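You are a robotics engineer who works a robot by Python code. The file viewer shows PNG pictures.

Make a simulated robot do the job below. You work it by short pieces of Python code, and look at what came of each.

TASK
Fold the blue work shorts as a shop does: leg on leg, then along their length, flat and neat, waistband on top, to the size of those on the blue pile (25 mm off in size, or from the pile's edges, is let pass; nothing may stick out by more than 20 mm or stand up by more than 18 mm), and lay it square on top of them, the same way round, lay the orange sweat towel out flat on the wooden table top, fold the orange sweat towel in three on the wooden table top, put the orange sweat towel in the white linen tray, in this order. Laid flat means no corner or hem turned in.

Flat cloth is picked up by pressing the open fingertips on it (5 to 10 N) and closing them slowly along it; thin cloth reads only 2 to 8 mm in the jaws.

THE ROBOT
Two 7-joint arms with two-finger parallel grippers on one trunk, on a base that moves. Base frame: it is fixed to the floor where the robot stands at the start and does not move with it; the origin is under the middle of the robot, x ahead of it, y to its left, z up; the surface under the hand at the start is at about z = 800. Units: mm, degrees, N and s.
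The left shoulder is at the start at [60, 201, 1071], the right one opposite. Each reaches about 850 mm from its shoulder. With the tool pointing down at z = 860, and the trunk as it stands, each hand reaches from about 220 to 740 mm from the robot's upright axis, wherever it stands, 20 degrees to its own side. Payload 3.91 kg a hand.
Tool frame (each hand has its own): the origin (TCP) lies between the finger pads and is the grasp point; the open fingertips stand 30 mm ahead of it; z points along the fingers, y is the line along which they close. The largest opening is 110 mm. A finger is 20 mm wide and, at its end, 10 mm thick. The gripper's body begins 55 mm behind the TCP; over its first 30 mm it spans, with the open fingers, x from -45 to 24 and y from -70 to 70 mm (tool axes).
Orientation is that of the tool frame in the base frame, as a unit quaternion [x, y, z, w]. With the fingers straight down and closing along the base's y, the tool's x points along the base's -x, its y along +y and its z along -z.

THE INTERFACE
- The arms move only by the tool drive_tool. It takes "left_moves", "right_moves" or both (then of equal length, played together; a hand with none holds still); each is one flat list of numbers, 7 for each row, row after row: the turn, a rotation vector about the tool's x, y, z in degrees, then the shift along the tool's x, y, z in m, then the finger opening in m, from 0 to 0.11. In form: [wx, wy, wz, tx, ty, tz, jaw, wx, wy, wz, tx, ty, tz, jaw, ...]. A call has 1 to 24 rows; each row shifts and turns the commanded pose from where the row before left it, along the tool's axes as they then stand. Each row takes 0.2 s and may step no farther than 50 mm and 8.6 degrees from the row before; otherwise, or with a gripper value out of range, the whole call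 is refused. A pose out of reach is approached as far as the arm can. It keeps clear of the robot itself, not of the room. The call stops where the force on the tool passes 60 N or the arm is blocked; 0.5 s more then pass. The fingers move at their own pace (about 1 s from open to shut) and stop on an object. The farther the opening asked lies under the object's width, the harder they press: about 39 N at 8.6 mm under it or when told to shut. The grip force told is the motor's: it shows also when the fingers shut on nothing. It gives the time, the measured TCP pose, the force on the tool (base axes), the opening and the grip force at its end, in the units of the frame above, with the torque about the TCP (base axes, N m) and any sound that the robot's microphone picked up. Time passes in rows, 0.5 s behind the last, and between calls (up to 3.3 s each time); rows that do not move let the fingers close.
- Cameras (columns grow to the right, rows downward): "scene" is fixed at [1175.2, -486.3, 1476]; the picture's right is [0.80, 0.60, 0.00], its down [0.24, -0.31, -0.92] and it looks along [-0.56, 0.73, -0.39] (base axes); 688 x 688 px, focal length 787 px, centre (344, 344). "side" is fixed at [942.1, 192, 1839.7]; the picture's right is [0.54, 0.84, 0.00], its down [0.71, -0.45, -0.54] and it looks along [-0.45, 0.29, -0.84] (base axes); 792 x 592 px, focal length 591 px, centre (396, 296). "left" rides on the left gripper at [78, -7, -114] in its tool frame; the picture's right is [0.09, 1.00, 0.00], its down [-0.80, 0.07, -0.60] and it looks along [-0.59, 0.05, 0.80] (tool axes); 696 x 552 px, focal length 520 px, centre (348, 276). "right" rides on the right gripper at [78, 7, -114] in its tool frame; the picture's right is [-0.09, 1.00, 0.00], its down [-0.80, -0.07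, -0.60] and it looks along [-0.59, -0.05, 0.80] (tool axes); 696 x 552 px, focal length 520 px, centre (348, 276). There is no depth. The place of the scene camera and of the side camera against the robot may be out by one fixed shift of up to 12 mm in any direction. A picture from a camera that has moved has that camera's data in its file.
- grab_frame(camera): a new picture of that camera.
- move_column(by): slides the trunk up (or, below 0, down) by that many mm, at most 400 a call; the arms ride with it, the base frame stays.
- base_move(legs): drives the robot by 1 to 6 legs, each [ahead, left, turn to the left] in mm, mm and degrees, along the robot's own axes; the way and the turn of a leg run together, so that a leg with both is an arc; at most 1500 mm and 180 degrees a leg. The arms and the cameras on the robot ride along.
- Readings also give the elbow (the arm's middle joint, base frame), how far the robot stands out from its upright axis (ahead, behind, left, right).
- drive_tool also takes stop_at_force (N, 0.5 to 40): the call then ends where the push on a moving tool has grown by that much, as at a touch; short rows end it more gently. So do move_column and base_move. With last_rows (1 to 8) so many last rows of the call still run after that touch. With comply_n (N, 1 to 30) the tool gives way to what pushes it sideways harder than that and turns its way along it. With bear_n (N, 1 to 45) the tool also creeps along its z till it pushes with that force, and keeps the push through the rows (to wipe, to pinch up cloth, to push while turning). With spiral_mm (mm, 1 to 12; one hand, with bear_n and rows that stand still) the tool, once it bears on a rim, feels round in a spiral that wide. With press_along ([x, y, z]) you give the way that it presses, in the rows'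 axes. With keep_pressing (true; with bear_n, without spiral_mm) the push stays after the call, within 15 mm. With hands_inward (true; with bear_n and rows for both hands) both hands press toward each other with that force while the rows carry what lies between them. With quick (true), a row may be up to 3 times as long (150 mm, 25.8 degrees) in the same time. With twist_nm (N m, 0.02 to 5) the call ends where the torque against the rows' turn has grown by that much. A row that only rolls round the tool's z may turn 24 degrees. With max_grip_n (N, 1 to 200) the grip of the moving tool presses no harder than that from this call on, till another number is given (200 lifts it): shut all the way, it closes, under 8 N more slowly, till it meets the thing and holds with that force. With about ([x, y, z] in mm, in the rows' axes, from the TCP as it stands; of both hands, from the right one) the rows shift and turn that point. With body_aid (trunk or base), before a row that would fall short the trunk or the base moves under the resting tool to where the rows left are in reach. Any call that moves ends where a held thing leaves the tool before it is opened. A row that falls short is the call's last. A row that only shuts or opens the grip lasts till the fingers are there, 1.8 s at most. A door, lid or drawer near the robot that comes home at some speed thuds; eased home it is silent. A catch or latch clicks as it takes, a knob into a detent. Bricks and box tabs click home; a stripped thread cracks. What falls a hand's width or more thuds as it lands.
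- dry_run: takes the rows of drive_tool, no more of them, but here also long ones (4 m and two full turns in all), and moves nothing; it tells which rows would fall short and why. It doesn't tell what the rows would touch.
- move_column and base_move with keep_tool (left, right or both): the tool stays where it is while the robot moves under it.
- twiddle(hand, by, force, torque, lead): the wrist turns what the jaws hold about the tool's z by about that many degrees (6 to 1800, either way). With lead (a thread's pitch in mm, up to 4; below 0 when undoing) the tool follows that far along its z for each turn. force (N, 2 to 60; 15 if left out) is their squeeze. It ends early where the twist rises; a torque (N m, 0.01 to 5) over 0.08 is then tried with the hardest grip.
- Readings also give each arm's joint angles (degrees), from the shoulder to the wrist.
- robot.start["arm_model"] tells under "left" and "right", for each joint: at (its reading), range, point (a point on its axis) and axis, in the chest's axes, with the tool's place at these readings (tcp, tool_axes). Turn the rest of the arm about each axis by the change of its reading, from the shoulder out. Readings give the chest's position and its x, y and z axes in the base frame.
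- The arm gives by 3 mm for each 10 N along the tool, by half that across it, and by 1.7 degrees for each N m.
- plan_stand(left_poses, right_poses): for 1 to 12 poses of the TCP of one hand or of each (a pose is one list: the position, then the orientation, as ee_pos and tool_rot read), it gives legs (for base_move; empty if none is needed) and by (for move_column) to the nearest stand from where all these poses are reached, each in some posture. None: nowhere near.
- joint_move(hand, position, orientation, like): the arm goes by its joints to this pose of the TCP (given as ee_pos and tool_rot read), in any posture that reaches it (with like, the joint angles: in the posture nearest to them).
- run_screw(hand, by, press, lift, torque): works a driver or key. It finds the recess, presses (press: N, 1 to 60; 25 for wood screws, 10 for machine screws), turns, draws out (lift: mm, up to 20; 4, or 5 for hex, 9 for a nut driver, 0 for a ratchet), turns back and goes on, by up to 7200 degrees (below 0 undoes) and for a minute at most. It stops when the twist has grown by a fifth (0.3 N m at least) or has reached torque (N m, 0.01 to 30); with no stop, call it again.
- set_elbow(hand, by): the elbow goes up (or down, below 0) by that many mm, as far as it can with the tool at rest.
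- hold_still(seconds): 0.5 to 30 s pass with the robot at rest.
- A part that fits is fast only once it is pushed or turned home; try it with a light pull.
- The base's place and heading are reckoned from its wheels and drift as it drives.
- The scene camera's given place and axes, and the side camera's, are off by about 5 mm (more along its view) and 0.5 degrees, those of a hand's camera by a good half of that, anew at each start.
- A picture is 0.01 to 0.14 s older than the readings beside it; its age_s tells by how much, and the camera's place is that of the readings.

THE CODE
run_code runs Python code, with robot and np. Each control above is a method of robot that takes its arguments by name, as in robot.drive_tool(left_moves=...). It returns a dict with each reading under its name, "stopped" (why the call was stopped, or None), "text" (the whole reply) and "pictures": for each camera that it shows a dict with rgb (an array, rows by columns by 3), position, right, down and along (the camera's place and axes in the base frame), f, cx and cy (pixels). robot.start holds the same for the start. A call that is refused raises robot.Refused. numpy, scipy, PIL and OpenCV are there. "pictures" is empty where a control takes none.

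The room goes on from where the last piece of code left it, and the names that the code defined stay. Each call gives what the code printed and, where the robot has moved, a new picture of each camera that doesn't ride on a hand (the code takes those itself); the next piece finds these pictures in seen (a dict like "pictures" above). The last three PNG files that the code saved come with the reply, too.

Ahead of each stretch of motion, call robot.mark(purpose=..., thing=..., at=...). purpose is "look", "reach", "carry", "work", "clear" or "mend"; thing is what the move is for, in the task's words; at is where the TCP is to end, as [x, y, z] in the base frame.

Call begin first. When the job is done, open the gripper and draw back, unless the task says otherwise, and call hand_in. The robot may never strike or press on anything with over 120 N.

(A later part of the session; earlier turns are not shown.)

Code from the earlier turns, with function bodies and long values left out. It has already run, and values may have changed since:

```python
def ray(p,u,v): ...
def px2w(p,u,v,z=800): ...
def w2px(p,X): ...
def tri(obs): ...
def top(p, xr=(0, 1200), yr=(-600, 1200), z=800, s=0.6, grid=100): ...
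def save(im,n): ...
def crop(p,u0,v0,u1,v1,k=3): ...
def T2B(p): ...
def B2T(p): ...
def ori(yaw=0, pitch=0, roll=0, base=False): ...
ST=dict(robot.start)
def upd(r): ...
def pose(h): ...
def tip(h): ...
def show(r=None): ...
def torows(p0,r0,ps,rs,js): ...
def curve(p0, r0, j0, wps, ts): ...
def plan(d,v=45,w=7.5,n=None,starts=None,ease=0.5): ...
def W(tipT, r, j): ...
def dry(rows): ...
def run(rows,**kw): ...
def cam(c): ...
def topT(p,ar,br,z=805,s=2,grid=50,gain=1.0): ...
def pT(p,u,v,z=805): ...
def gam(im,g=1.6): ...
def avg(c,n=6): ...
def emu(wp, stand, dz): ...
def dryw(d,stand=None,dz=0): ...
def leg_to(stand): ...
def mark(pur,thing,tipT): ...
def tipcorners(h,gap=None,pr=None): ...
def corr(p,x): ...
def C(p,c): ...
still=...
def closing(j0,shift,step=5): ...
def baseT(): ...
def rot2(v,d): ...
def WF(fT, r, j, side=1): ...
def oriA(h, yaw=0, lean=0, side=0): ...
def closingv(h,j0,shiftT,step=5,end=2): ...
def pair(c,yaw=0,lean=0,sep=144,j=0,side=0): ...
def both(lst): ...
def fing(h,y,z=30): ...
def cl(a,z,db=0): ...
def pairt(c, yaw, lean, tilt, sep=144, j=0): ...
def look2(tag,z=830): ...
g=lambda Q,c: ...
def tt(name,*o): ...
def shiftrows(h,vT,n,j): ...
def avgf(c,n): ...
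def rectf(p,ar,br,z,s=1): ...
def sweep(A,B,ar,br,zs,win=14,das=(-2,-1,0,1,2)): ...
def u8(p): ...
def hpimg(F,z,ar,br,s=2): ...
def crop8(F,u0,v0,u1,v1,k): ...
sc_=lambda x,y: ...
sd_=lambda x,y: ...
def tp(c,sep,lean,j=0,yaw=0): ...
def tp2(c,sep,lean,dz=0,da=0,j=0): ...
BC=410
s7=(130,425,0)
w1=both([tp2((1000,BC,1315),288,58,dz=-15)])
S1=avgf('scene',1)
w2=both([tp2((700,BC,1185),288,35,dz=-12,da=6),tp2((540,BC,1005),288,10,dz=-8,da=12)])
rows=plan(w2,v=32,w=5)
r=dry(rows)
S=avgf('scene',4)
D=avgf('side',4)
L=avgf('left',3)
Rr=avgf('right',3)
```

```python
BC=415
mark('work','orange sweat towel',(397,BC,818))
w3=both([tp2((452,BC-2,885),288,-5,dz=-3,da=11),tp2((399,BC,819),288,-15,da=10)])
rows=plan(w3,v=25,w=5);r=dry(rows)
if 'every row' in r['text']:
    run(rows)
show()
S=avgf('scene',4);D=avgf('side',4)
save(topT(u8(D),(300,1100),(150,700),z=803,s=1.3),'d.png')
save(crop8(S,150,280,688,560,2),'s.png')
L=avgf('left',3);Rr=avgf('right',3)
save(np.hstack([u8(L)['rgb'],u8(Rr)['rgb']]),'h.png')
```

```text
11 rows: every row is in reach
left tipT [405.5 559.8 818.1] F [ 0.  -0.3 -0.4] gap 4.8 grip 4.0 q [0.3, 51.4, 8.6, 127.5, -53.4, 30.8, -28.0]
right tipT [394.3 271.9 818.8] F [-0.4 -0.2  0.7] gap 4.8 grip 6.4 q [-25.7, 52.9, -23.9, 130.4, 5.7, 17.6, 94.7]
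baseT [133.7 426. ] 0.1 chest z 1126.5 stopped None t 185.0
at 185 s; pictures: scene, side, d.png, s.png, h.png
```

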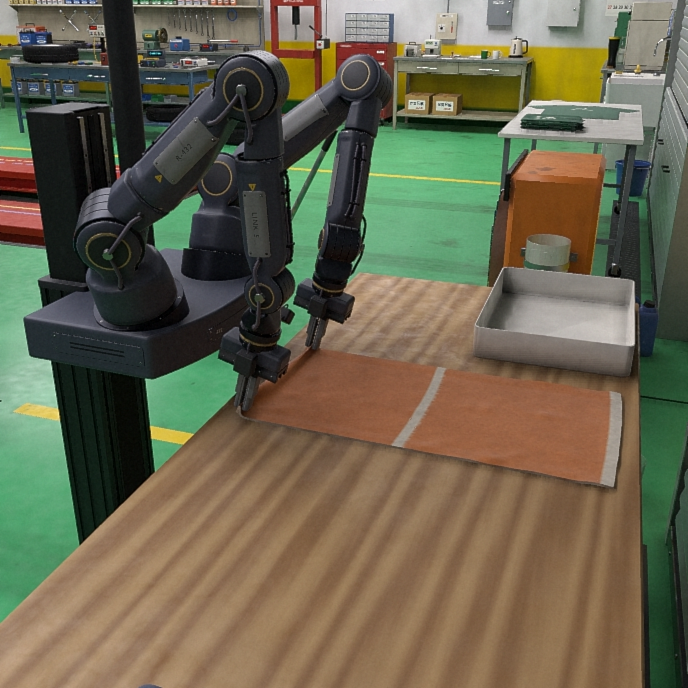

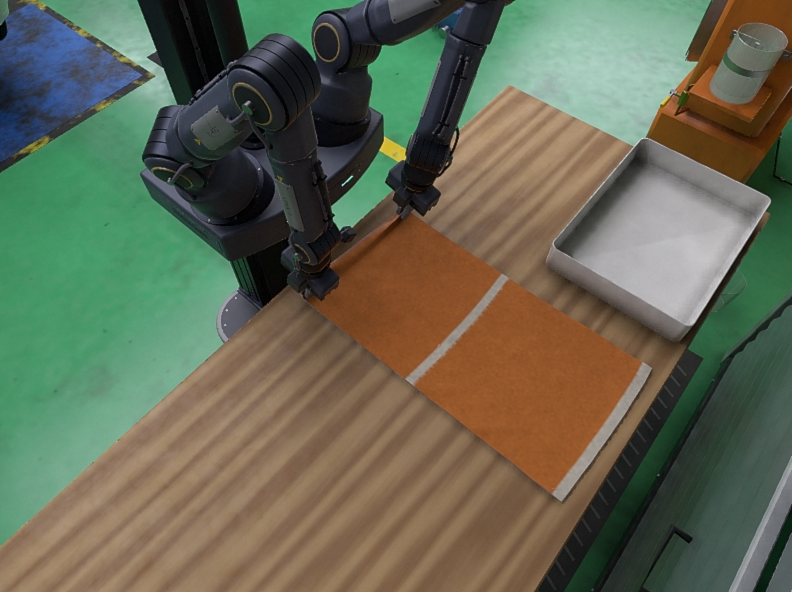

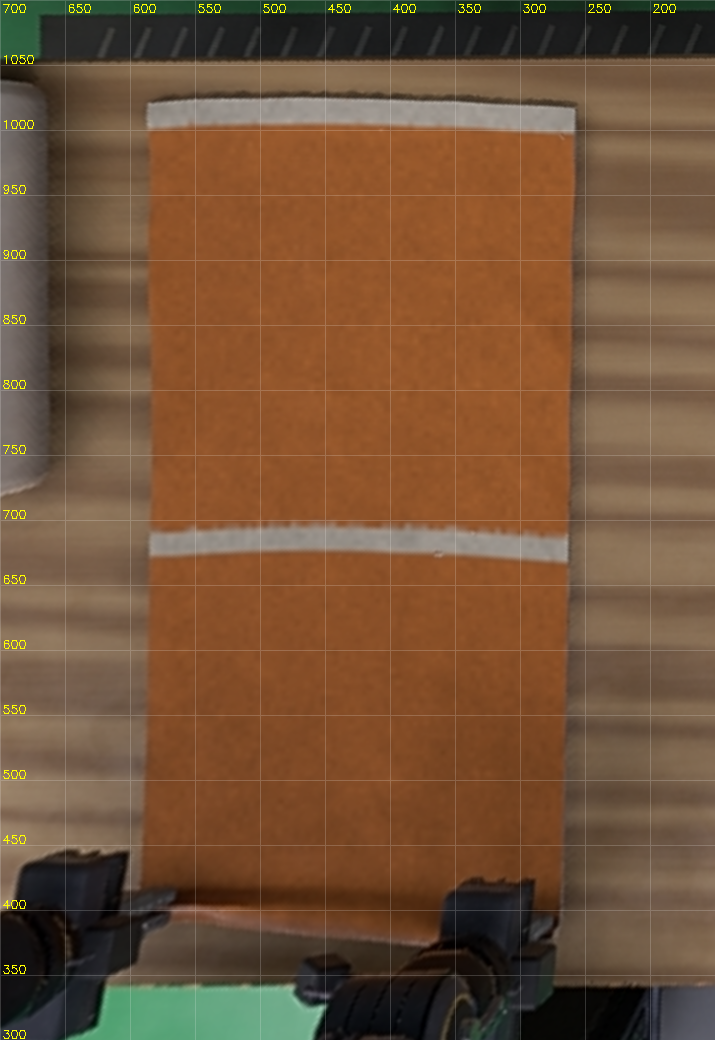

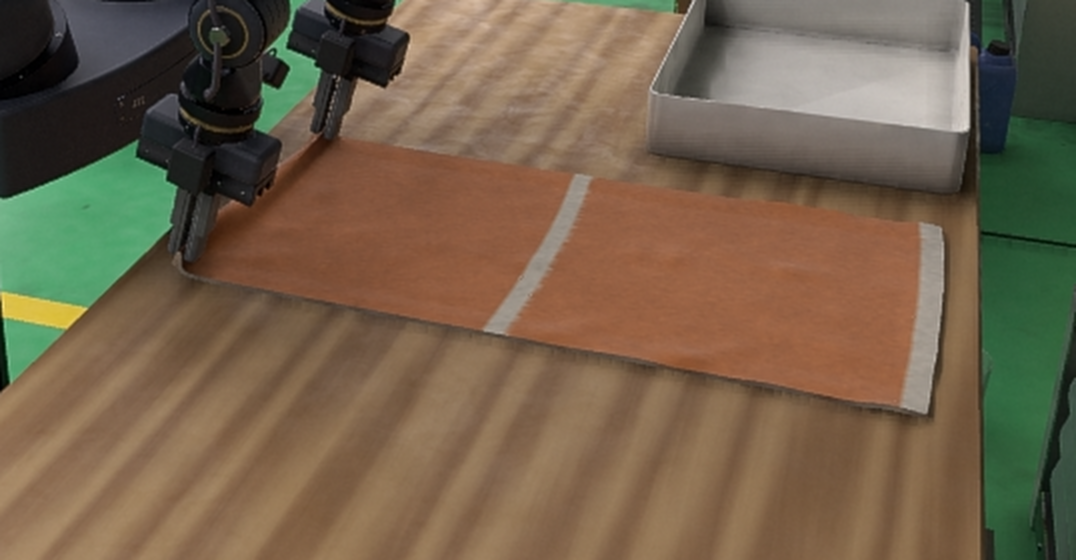

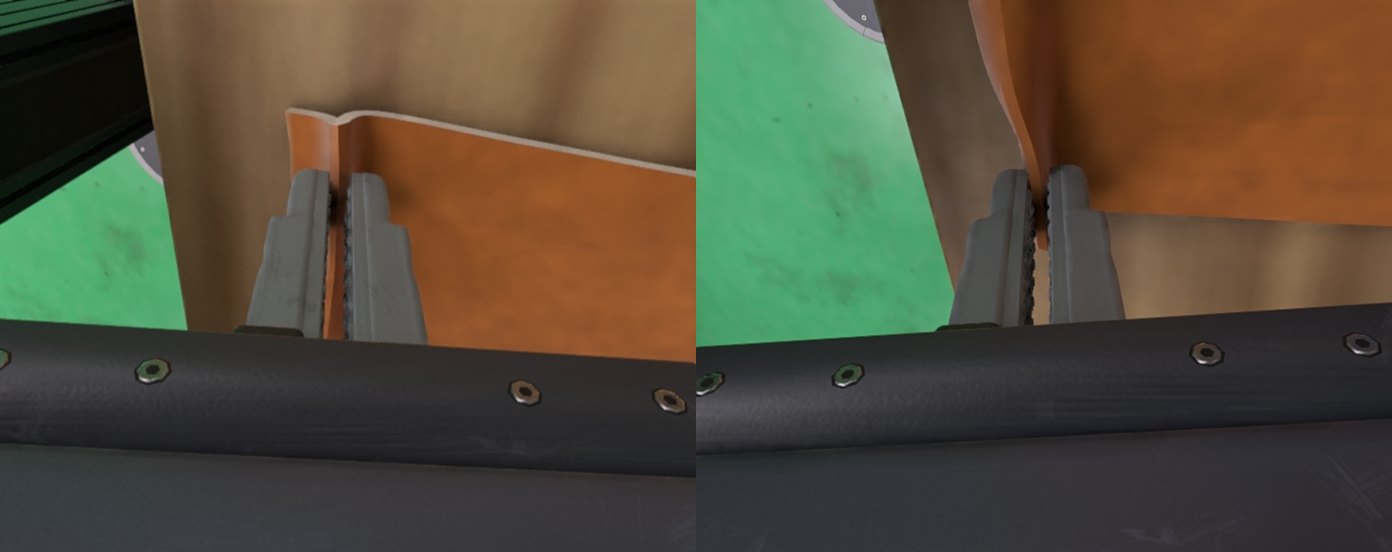

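```python
def onb(p,u,v,b):
    o=B2T(np.array(p['position'],float));d=B2T(np.array(p['right'])*(u-p['cx'])/p['f']+np.array(p['down'])*(v-p['cy'])/p['f']+np.array(p['along']))
    return np.round(o+d*(b-o[1])/d[1],1)
for uv in [(695,172),(560,148),(450,125),(400,115)]: print(uv,pT(L,*uv,803))
for uv in [(287,108),(300,109),(320,114),(338,122),(352,114),(365,111),(400,115)]: print(uv,onb(L,*uv,584))
for uv in [(695,226),(560,221),(420,213)]: print(uv,pT(Rr,*uv,803))
save(crop8(L,240,70,440,250,5),'a.png');save(crop8(Rr,230,0,450,280,4),'b.png')
save(np.hstack([crop8(S,215,370,285,440,8),crop8(S,280,310,350,380,8)]),'c.png')
```

```text
(695, 172) [500.3 582.8 803. ]
(560, 148) [464.5 582.6 803. ]
(450, 125) [432.9 583.4 803. ]
(400, 115) [418.  583.7 803. ]
(287, 108) [387.1 584.  815.1]
(300, 109) [390.6 584.  814. ]
(320, 114) [396.9 584.  815. ]
(338, 122) [403.3 584.  818.5]
(352, 114) [405.1 584.  810.3]
(365, 111) [407.9 584.  805.9]
(400, 115) [418.1 584.  803.9]
(695, 226) [496.5 258.4 803. ]
(560, 221) [459.1 257.6 803. ]
(420, 213) [414.7 257.7 803. ]
at 185 s; pictures: a.png, b.png, c.png
```

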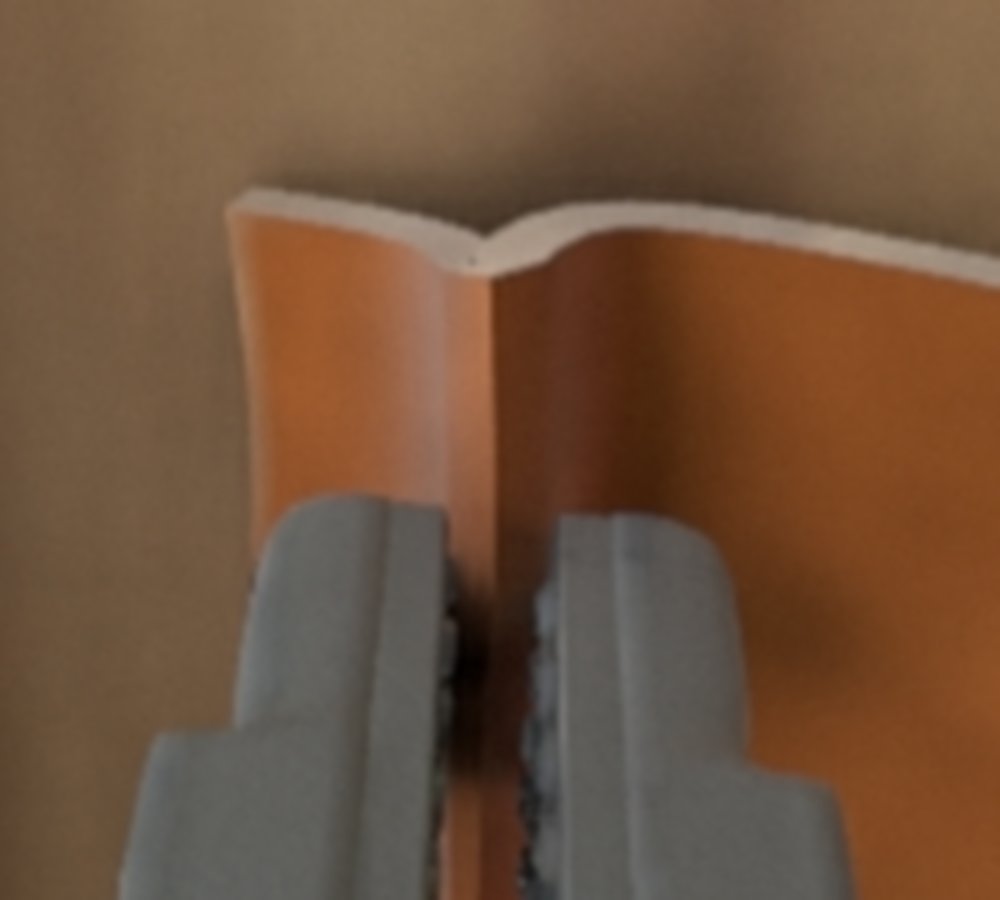

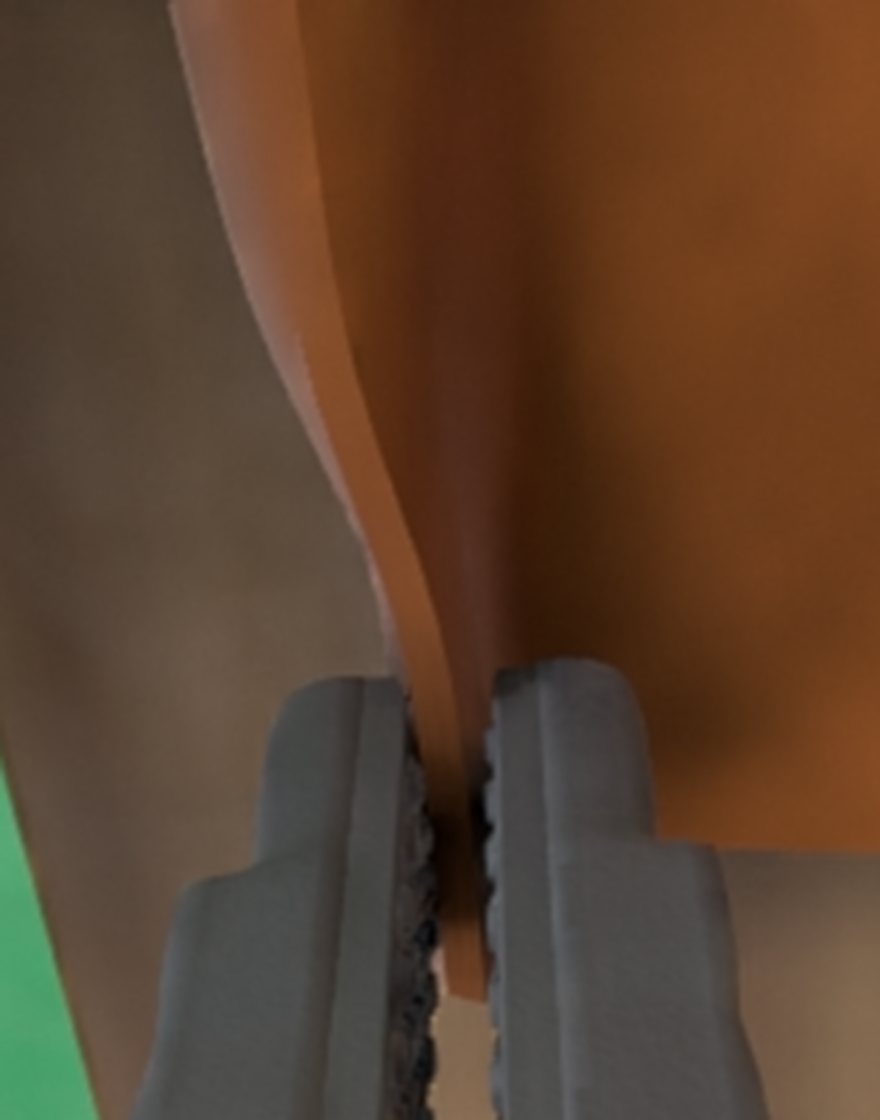

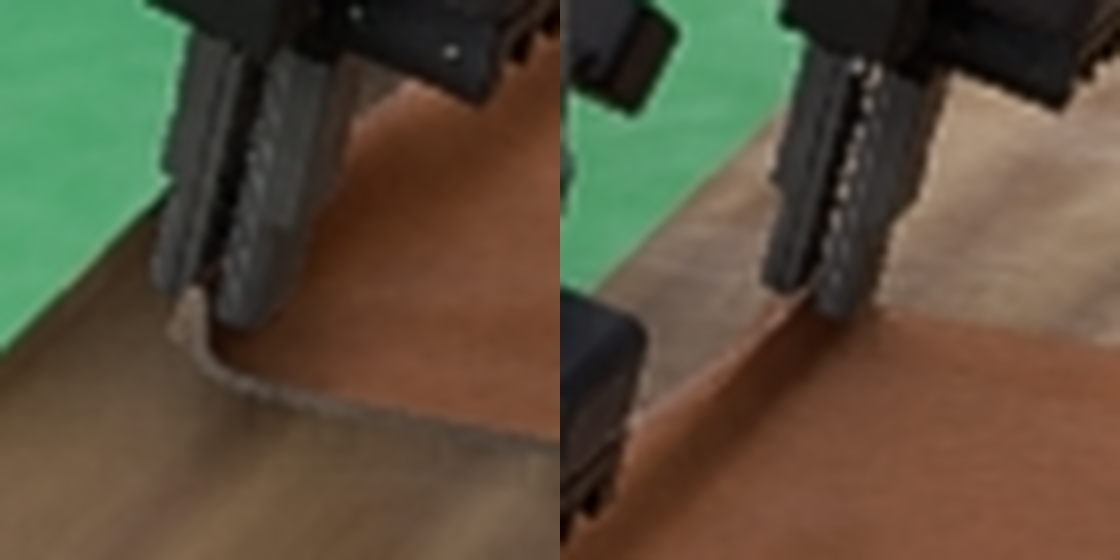

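```python
mark('clear','orange sweat towel',(400,BC+3,900))
run({'left':[0,0,0,0,0,0,0.02,0,0,0,0,0,0,0.044]+still(0.044,2),'right':[0,0,0,0,0,0,0.02,0,0,0,0,0,0,0.044]+still(0.044,2)})
w=both([tp2((400,BC+1,850),288,-12,da=10,j=44),tp2((400,BC+4,895),284,-3,da=6,j=44)])
rows=plan(w,v=25,w=5);r=dry(rows)
if 'every row' in r['text']:
    run(rows)
show()
S=avgf('scene',4);D=avgf('side',4)
save(topT(u8(D),(300,1100),(150,700),z=803,s=1.3),'d.png')
save(crop8(S,150,280,688,560,2),'s.png')
L=avgf('left',3);Rr=avgf('right',3)
save(np.hstack([u8(L)['rgb'],u8(Rr)['rgb']]),'h.png')
```

```text
4 rows: every row is in reach
left tipT [402.9 561.6 894.9] F [-0.4 -0.3 -0.3] gap 44.0 grip 0.1 q [-7.3, 31.9, 10.2, 139.3, -55.1, 29.7, -20.4]
right tipT [396.6 277.  894.6] F [-0.5  0.2  0. ] gap 44.0 grip 0.1 q [-44.3, 35.2, -35.3, 141.1, 3.7, 16.6, 99.9]
baseT [133.7 426. ] 0.1 chest z 1126.5 stopped None t 187.9
at 188 s; pictures: scene, side, d.png, s.png, h.png
```

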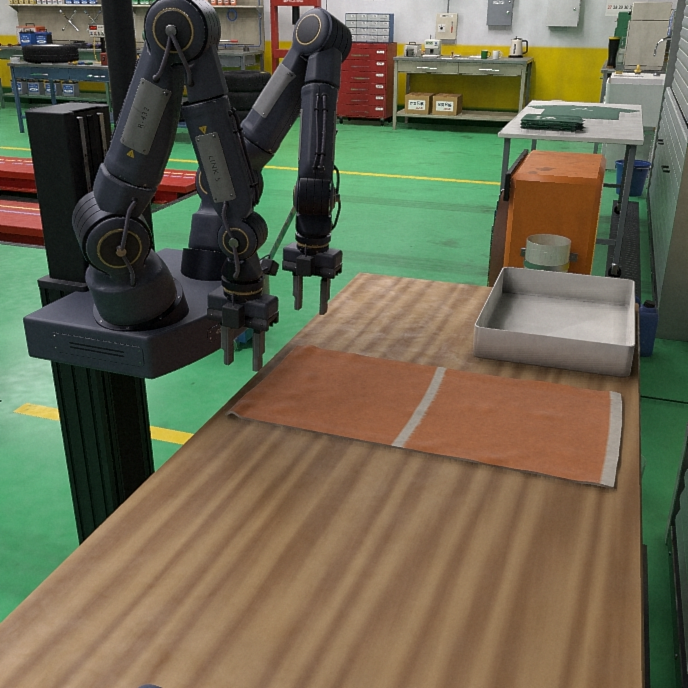

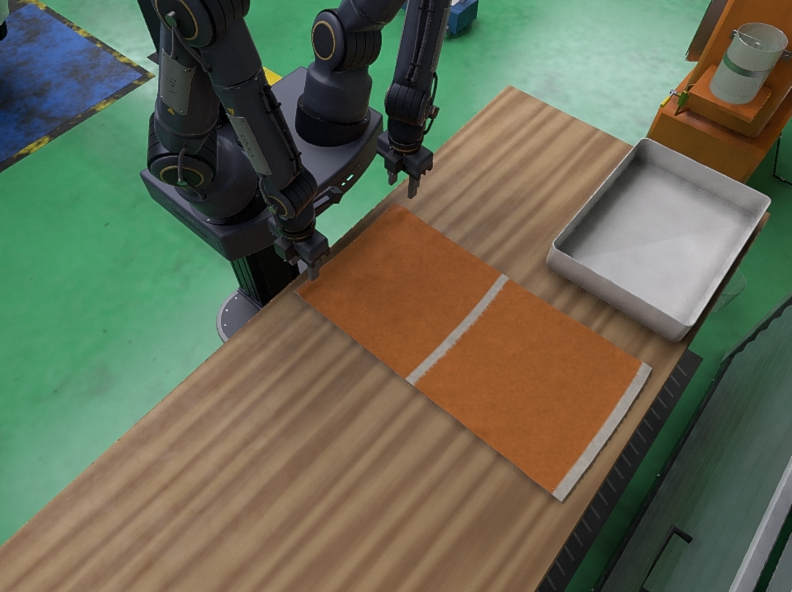

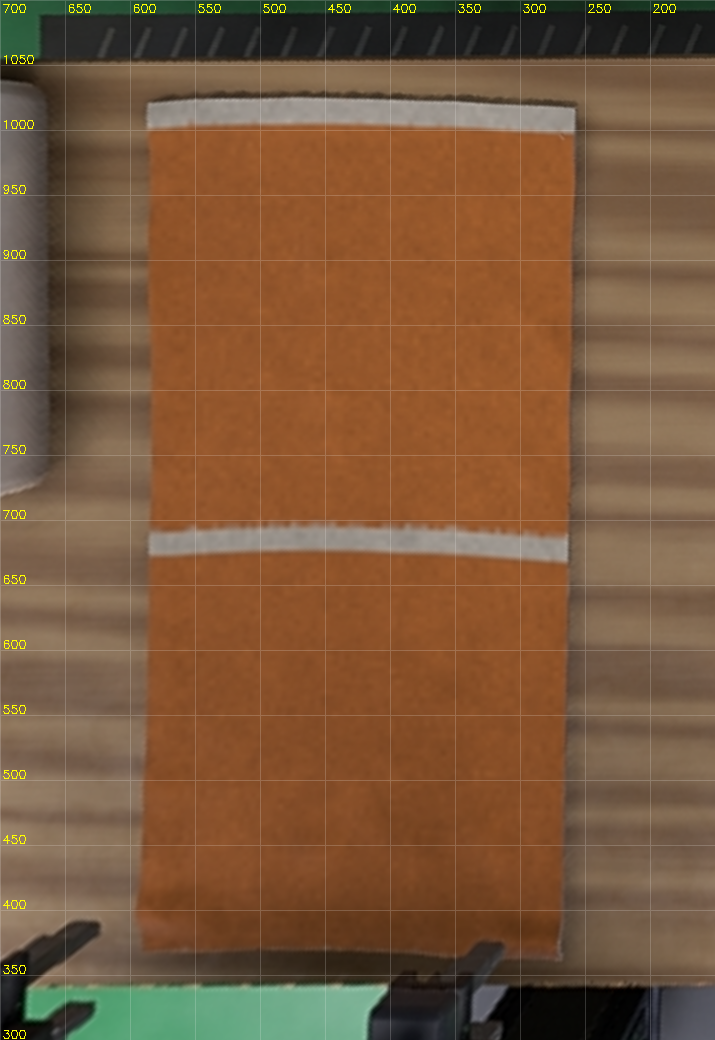

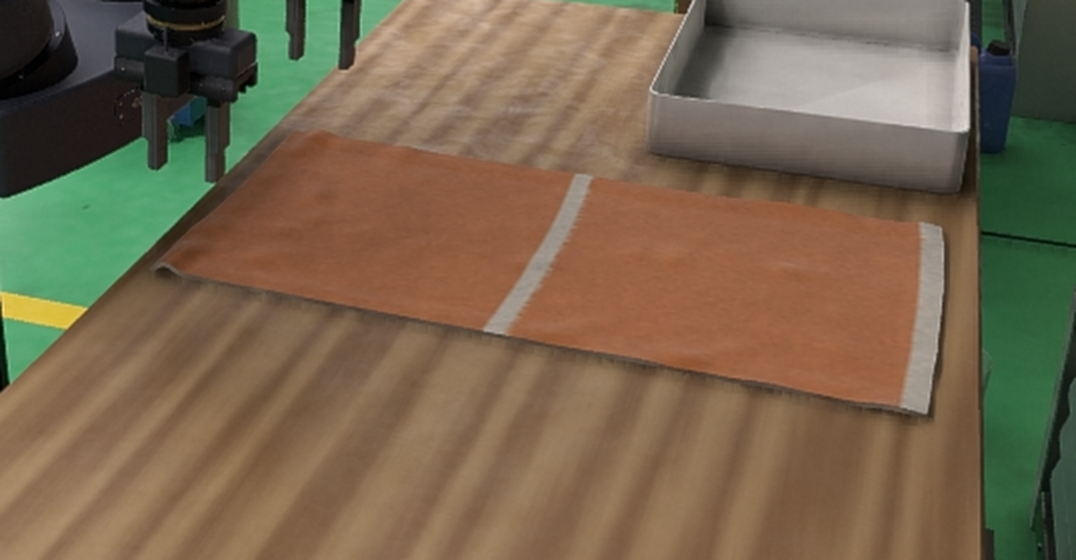

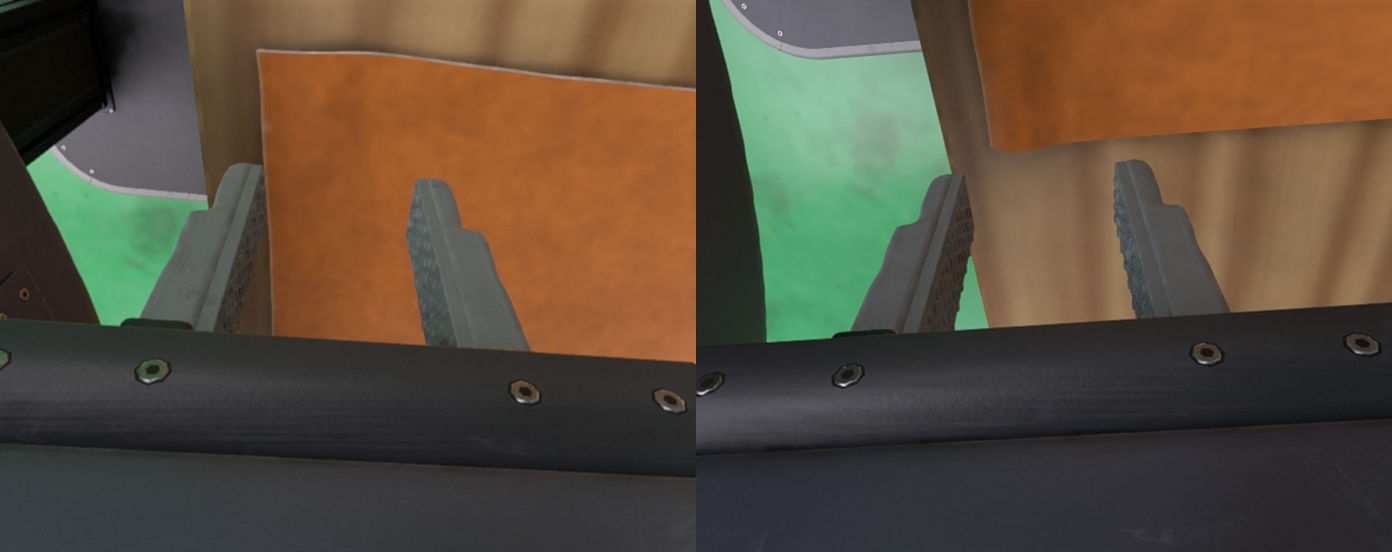

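```python
upd(robot.hold_still(seconds=2))
S=avgf('scene',8);D=avgf('side',8);L=avgf('left',3);Rr=avgf('right',3)
print('left cam');
for uv in [(257,50),(262,120),(272,330),(380,54),(520,72),(695,90)]: print(uv,pT(L,*uv,803))
print('right cam')
for uv in [(296,147),(283,70),(273,2),(330,151),(420,137),(694,118)]: print(uv,pT(Rr,*uv,803))
print('table edge',pT(L,188,5,799.6),pT(L,207,200,799.6),pT(Rr,214,2,799.6),pT(Rr,292,325,799.6))
print('side')
for n,uv in dict(NL=(393,205),NR=(296,293),FL=(652,369),FR=(562,501)).items(): print(n,pT(D,*uv,803))
print('table edge side',pT(D,300,276,799.6),pT(D,400,182,799.6))
save(np.vstack([crop8(S,540,370,660,500,6)[:, :720],crop8(S,215,330,335,440,6)[:, :720]]),'s.png')
save(np.hstack([crop8(D,280,190,420,310,5),crop8(D,540,355,670,515,3.75)]),'d.png')
```

```text
left cam
(257, 50) [360.3 579.9 803. ]
(262, 120) [362.2 549.8 803. ]
(272, 330) [366.9 420.6 803. ]
(380, 54) [412.4 583.5 803. ]
(520, 72) [472.3 582.2 803. ]
(695, 90) [547.4 582.4 803. ]
right cam
(296, 147) [365.2 256.8 803. ]
(283, 70) [364.6 292.3 803. ]
(273, 2) [364.8 319.1 803. ]
(330, 151) [381.2 253.7 803. ]
(420, 137) [424.  257.8 803. ]
(694, 118) [544.8 258.6 803. ]
table edge [331.3 593.9 799.6] [332.6 503.4 799.6] [339.5 320.6 799.6] [345.1 140.8 799.6]
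side
NL [372.2 583.5 803. ]
NR [370.4 269.4 803. ]
FL [1022.8  584.5  803. ]
FR [1018.3  259.4  803. ]
table edge side [344.6 306.7 799.6] [337.3 651.4 799.6]
at 190 s; pictures: scene, side, s.png, d.png
```

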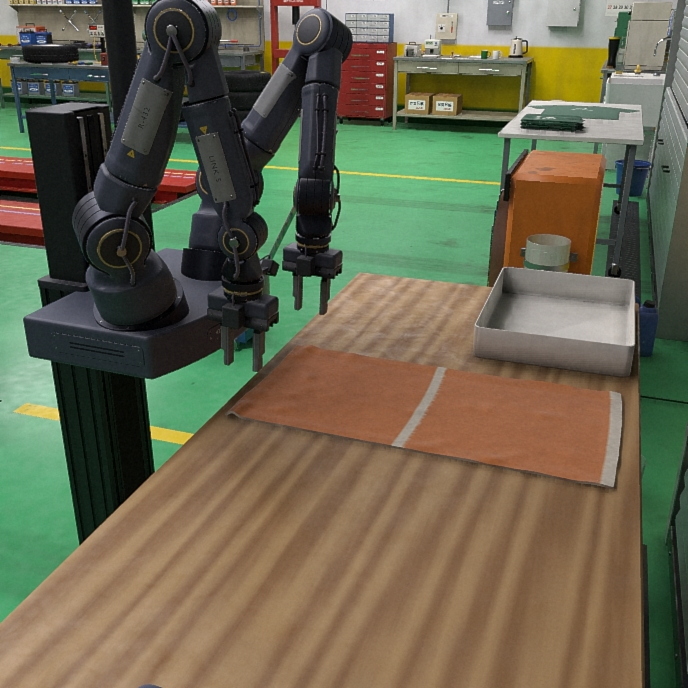

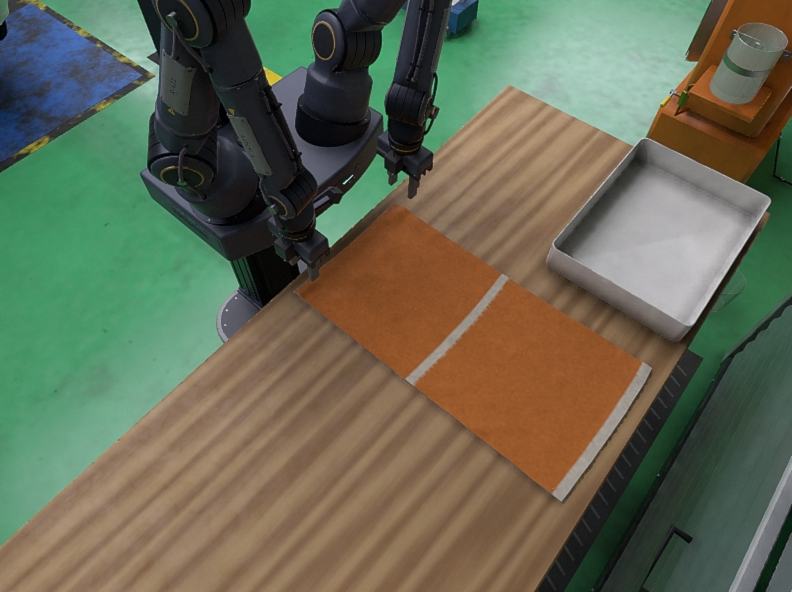

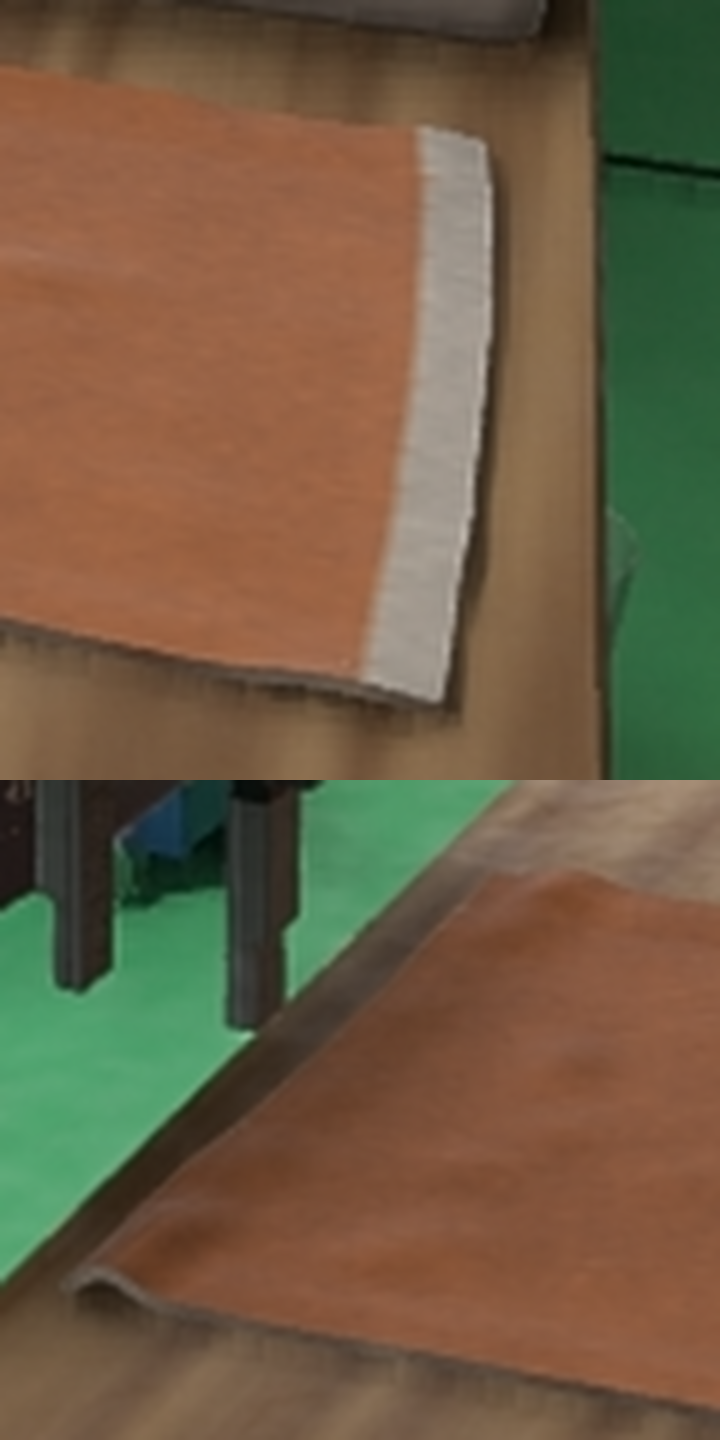

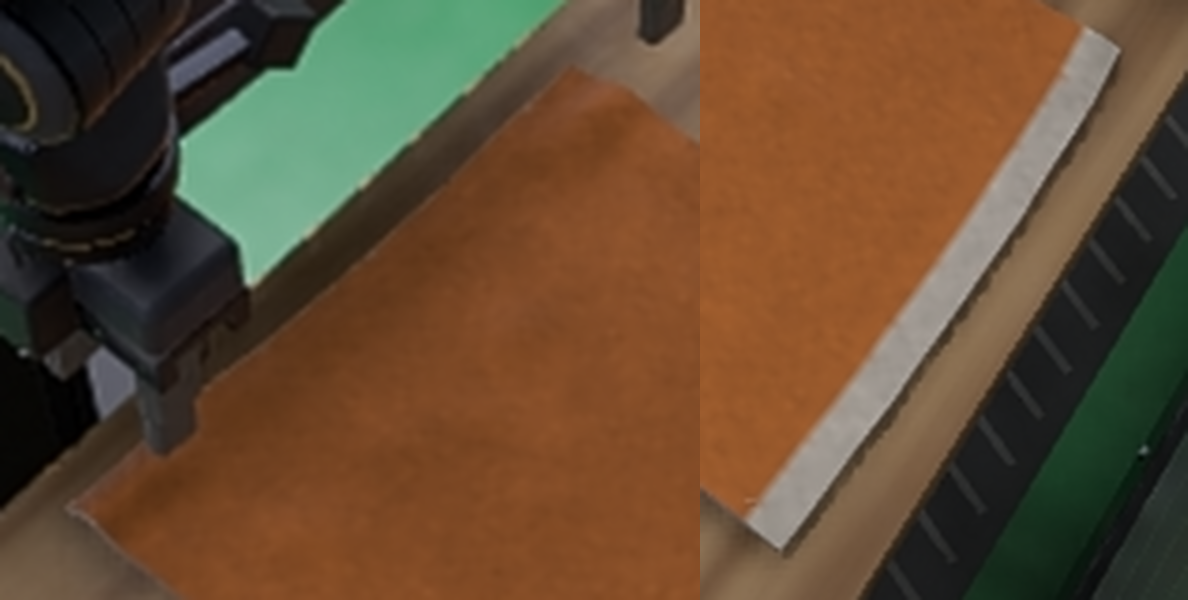

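```python
def two(l,r,lean,j,yaw=0):
    o=oriA('left',yaw,lean);return W(l,o,j),W(r,o,j)
bl,br=560,280
g1=both([two((372,bl,850),(376,br,850),3,38),two((368,bl,810),(372,br,810),5,38),two((368,bl,800),(372,br,800),5,38)])
f1=both([two((a,bl+db,z),(a+3,br+db,z),ln,0) for a,z,ln,db in [(381,801,5,0),(402,860,3,0),(470,925,-3,0.5),(565,955,-10,1),(660,925,-18,1.5),(725,868,-26,2),(750,826,-32,2)]])
dryw(g1)
dryw({h:g1[h]+f1[h] for h in g1})
for st in [(115,426,0),(100,426,0)]:
    print(st);dryw({h:g1[h]+f1[h] for h in g1},stand=st)
print({k:v for k,v in ST.items() if 'out' in k or 'stand' in k})
```

```text
left hand would fall short: row 1, 2, 3 (row 1: the arm would meet the robot's body; short by 14.0 mm and 1.0 degrees; the last pose is in reach with the trunk moved by -100.0 mm; with body_aid the robot looks for a place from which the rows are in reach)
right hand would fall short: row 1, 2, 3 (row 1: the arm would meet the robot's body; short by 11.0 mm and 1.0 degrees; the last pose is in reach with the trunk moved by -100.0 mm; with body_aid the robot looks for a place from which the rows are in reach)
left hand would fall short: row 1, 2, 3, 4, 10 (row 1: the arm would meet the robot's body; short by 14.0 mm and 1.0 degrees; no clear posture reaches the last pose from here; it does with the base 100.0 mm ahead and 0.0 to the left; it does with the tool turned by [9.0, -28.0, 0.0] degrees about the base axes; with body_aid the robot looks for a place from which the rows are in reach)
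right hand would fall short: row 1, 2, 3, 4, 10 (row 1: the arm would meet the robot's body; short by 11.0 mm and 1.0 degrees; no clear posture reaches the last pose from here; it does with the base 100.0 mm ahead and 0.0 to the left; it does with the tool turned by [9.0, -28.0, 0.0] degrees about the base axes; with body_aid the robot looks for a place from which the rows are in reach)
(115, 426, 0)
left hand would fall short: row 2, 3, 9, 10 (row 2: the arm would meet the robot's body; short by 6.0 mm and 0.0 degrees; no clear posture reaches the last pose from here; it does with the base 100.0 mm ahead and 0.0 to the left and the trunk moved by -150.0; it does with the tool turned by [10.0, -28.0, 0.0] degrees about the base axes; with body_aid the robot looks for a place from which the rows are in reach)
right hand would fall short: row 9, 10 (row 9: joint 4 at its end (1 is at the shoulder); short by 6.0 mm and 1.0 degrees; no clear posture reaches the last pose from here; it does with the base 100.0 mm ahead and 0.0 to the left and the trunk moved by -150.0; it does with the tool turned by [10.0, -28.0, 0.0] degrees about the base axes; with body_aid the robot looks for a place from which the rows are in reach)
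(100, 426, 0)
left hand would fall short: row 9, 10 (row 9: joint 4 at its end (1 is at the shoulder); short by 17.0 mm and 2.0 degrees; no clear posture reaches the last pose from here; it does with the base 200.0 mm ahead and 0.0 to the left; with body_aid the robot looks for a place from which the rows are in reach)
right hand would fall short: row 9, 10 (row 9: joint 4 at its end (1 is at the shoulder); short by 20.0 mm and 2.0 degrees; no clear posture reaches the last pose from here; it does with the base 200.0 mm ahead and 0.0 to the left; with body_aid the robot looks for a place from which the rows are in reach)
{'stands out': [330.0, 290.0, 350.0, 300.0], "right joints allow a turn about the tool's z of": [140.0, -340.0], "left joints allow a turn about the tool's z of": [170.0, -310.0]}
at 190 s; pictures: scene, side
```

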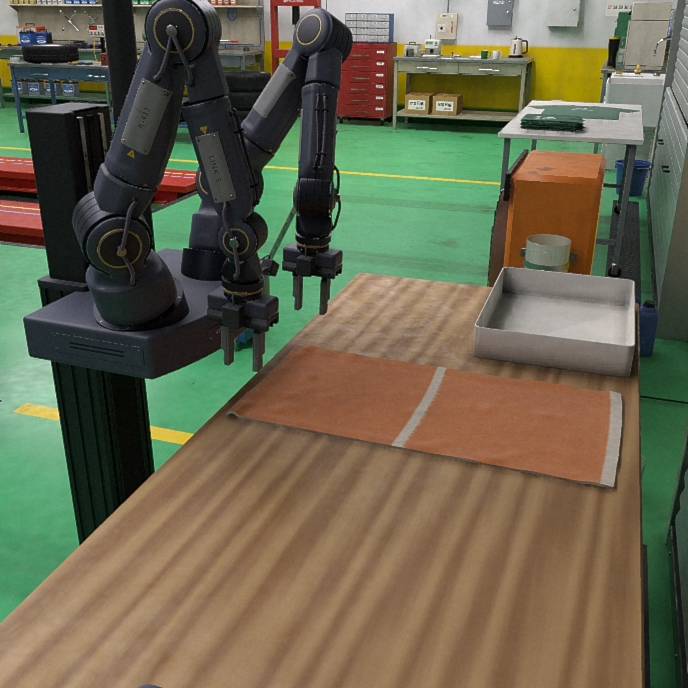

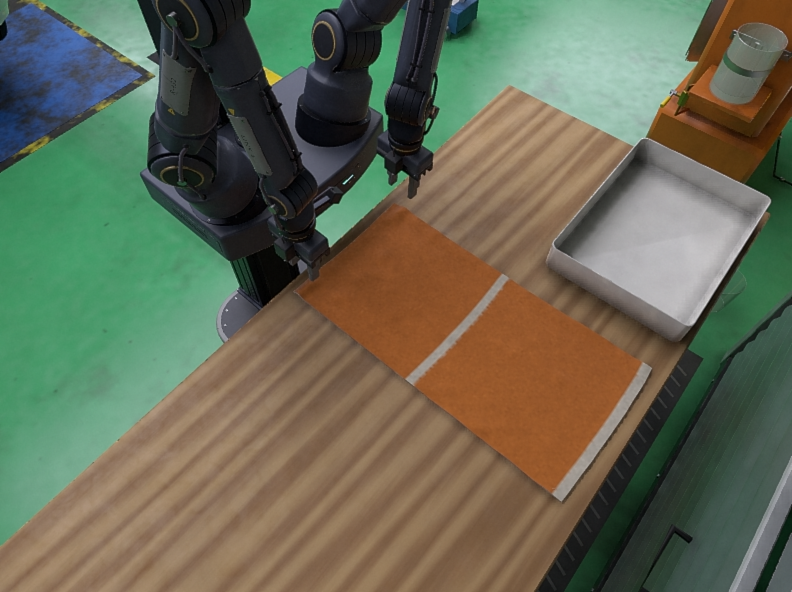

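```python
mark('reach','orange sweat towel',(370,420,803))
upd(robot.base_move(legs=[[-35,0,0]]))
show()
w=both([two((368,bl,845),(372,br,845),5,38)])
rows=plan(w,v=25,w=4);r=dry(rows)
if 'every row' in r['text']: run(rows)
show()
L=avgf('left',3);Rr=avgf('right',3)
save(np.hstack([u8(L)['rgb'],u8(Rr)['rgb']]),'h.png')
```

```text
left tipT [366.3 561.8 894.8] F [-0.3 -0.1 -0.2] gap 44.0 grip 0.1 q [-7.3, 31.9, 10.2, 139.4, -55.1, 29.7, -20.3]
right tipT [360.2 277.3 894.5] F [-0.2  0.2 -0.1] gap 44.0 grip 0.1 q [-44.3, 35.3, -35.2, 141.1, 3.7, 16.6, 99.9]
baseT [104.2 426.7] 0.3 chest z 1126.5 stopped None t 191.1
3 rows: every row is in reach
left tipT [368.3 559.8 845.3] F [-0.4 -0.2 -0.3] gap 37.0 grip 0.1 q [-18.2, 44.4, -4.1, 143.8, -113.1, 19.3, 38.8]
right tipT [372.  280.3 845.3] F [-0.6 -0.   0.1] gap 37.0 grip 0.1 q [-36.7, 47.7, -27.3, 144.0, 6.9, -7.5, 99.7]
baseT [104.2 426.7] 0.2 chest z 1126.5 stopped None t 192.9
at 193 s; pictures: scene, side, h.png
```

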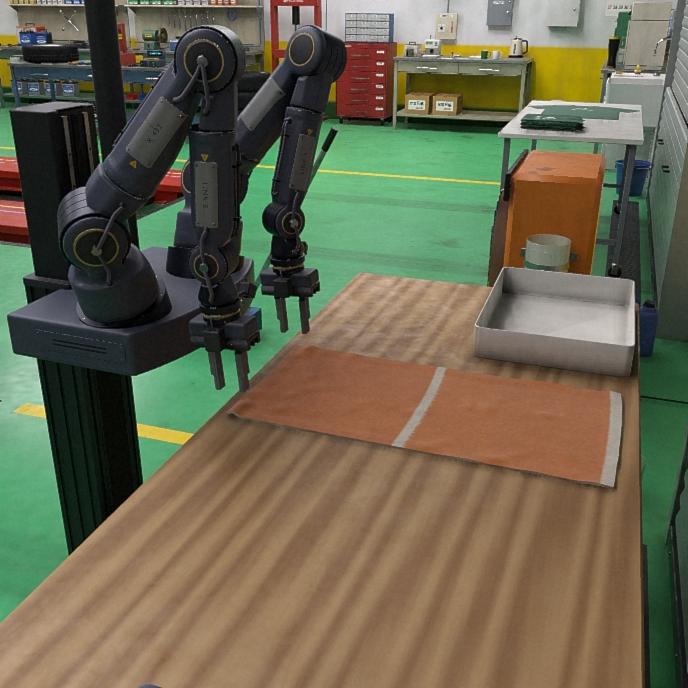

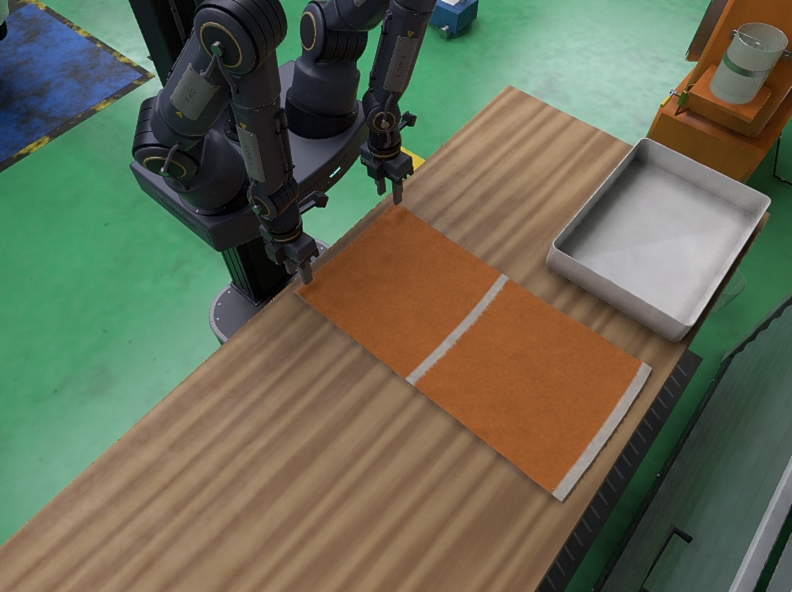

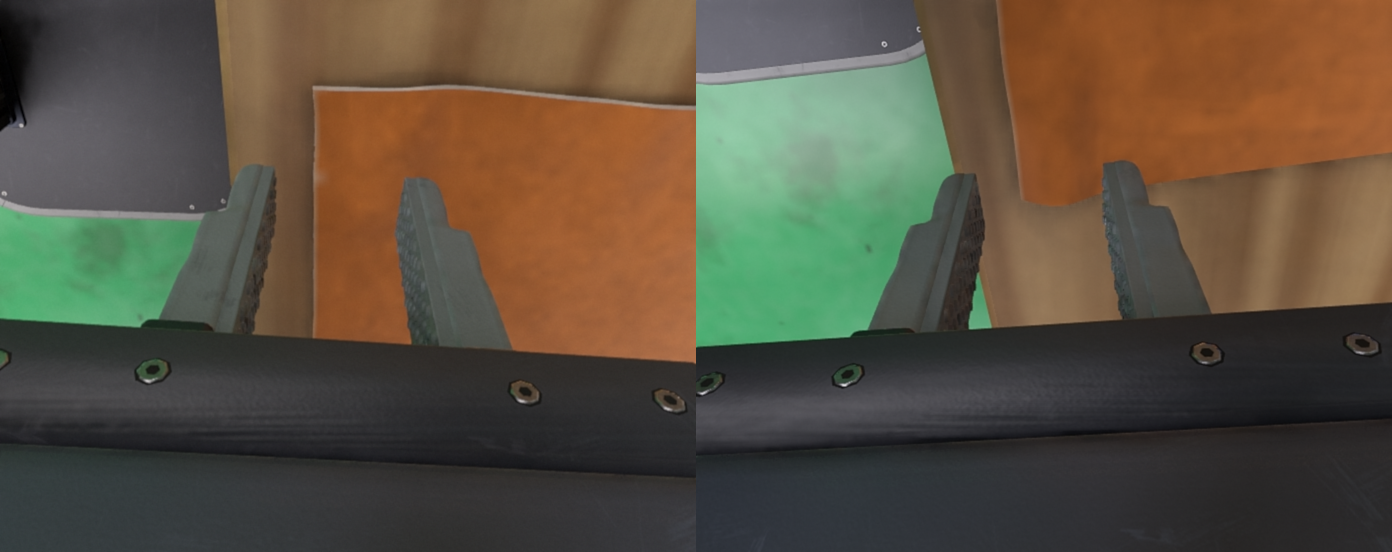

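```python
for uv in [(313,87),(314,170),(314,330),(460,87),(695,108)]: print('L',uv,pT(L,*uv,803))
for uv in [(325,200),(314,110),(301,2),(360,205),(460,182),(694,152)]: print('R',uv,pT(Rr,*uv,803))
print('table edge',pT(L,215,2,799.6),pT(L,229,170,799.6),pT(Rr,219,2,799.6),pT(Rr,293,325,799.6))
dryw(both([two((368,bl,810),(372,br,810),5,38),two((368,bl,798),(372,br,798),5,38),two((381,bl,798),(385,br,798),5,0),two((402,bl,860),(405,br,860),3,0),two((470,bl,940),(473,br,940),-5,0)]))
```

```text
L (313, 87) [360.7 580.3 803. ]
L (314, 170) [362.7 549.5 803. ]
L (314, 330) [367.3 467.4 803. ]
L (460, 87) [412.2 583.8 803. ]
L (695, 108) [504.1 582.3 803. ]
R (325, 200) [364.7 257.  803. ]
R (314, 110) [364.9 293.4 803. ]
R (301, 2) [365.1 328.3 803. ]
R (360, 205) [378.6 252.8 803. ]
R (460, 182) [419.5 257.7 803. ]
R (694, 152) [515.5 258.4 803. ]
table edge [328.8 603.5 799.6] [330.7 546.2 799.6] [339.  330.4 799.6] [341.9 190.5 799.6]
every row is in reach
at 193 s; pictures: scene, side
```

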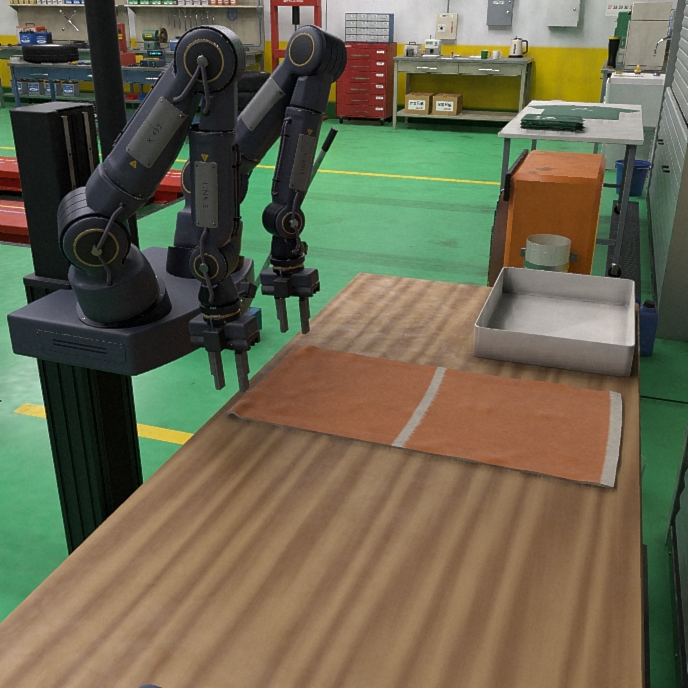

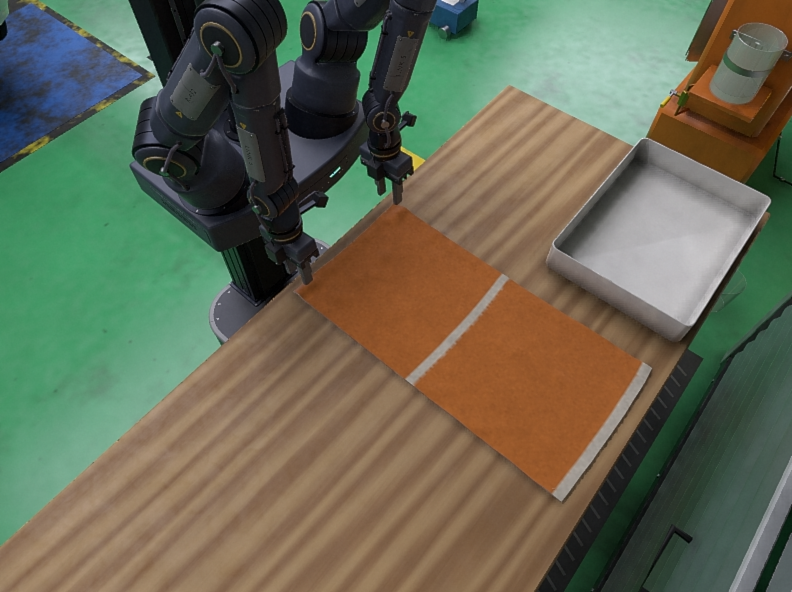

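```python
mark('reach','orange sweat towel',(386,420,801))
run(plan(both([two((372,bl,809),(375,br,809),5,38)]),v=16,w=4))
r=run({h:still(0.038,6) for h in ('left','right')},bear_n=6.5)
show()
r=run({h:closingv(h,38,[14,0,0],step=5) for h in ('left','right')},bear_n=6.5)
show()
L=avgf('left',2);Rr=avgf('right',2)
save(np.hstack([u8(L)['rgb'],u8(Rr)['rgb']]),'h.png')
```

```text
left tipT [372.4 560.  802.5] F [1.5 0.7 9. ] gap 36.5 grip 0.1 q [-8.0, 55.2, 1.7, 140.4, -126.9, 27.9, 48.0]
right tipT [375.3 279.6 802.4] F [-1.1 -0.3  6.5] gap 37.0 grip 0.5 q [-29.1, 57.8, -22.6, 140.5, 6.2, -15.2, 99.5]
baseT [104.2 426.7] 0.2 chest z 1126.6 stopped None t 195.6
left tipT [385.3 559.7 803.2] F [-1.2  0.4  6.2] gap 3.3 grip 16.9 q [-9.4, 54.2, -0.1, 138.4, -124.0, 25.0, 44.7]
right tipT [389.5 279.7 803.9] F [-0.4 -0.3  4.7] gap 3.5 grip 38.9 q [-28.8, 56.6, -23.2, 138.3, 6.0, -12.1, 98.5]
baseT [104.2 426.7] 0.2 chest z 1126.5 stopped None t 202.7
at 203 s; pictures: scene, side, h.png
```

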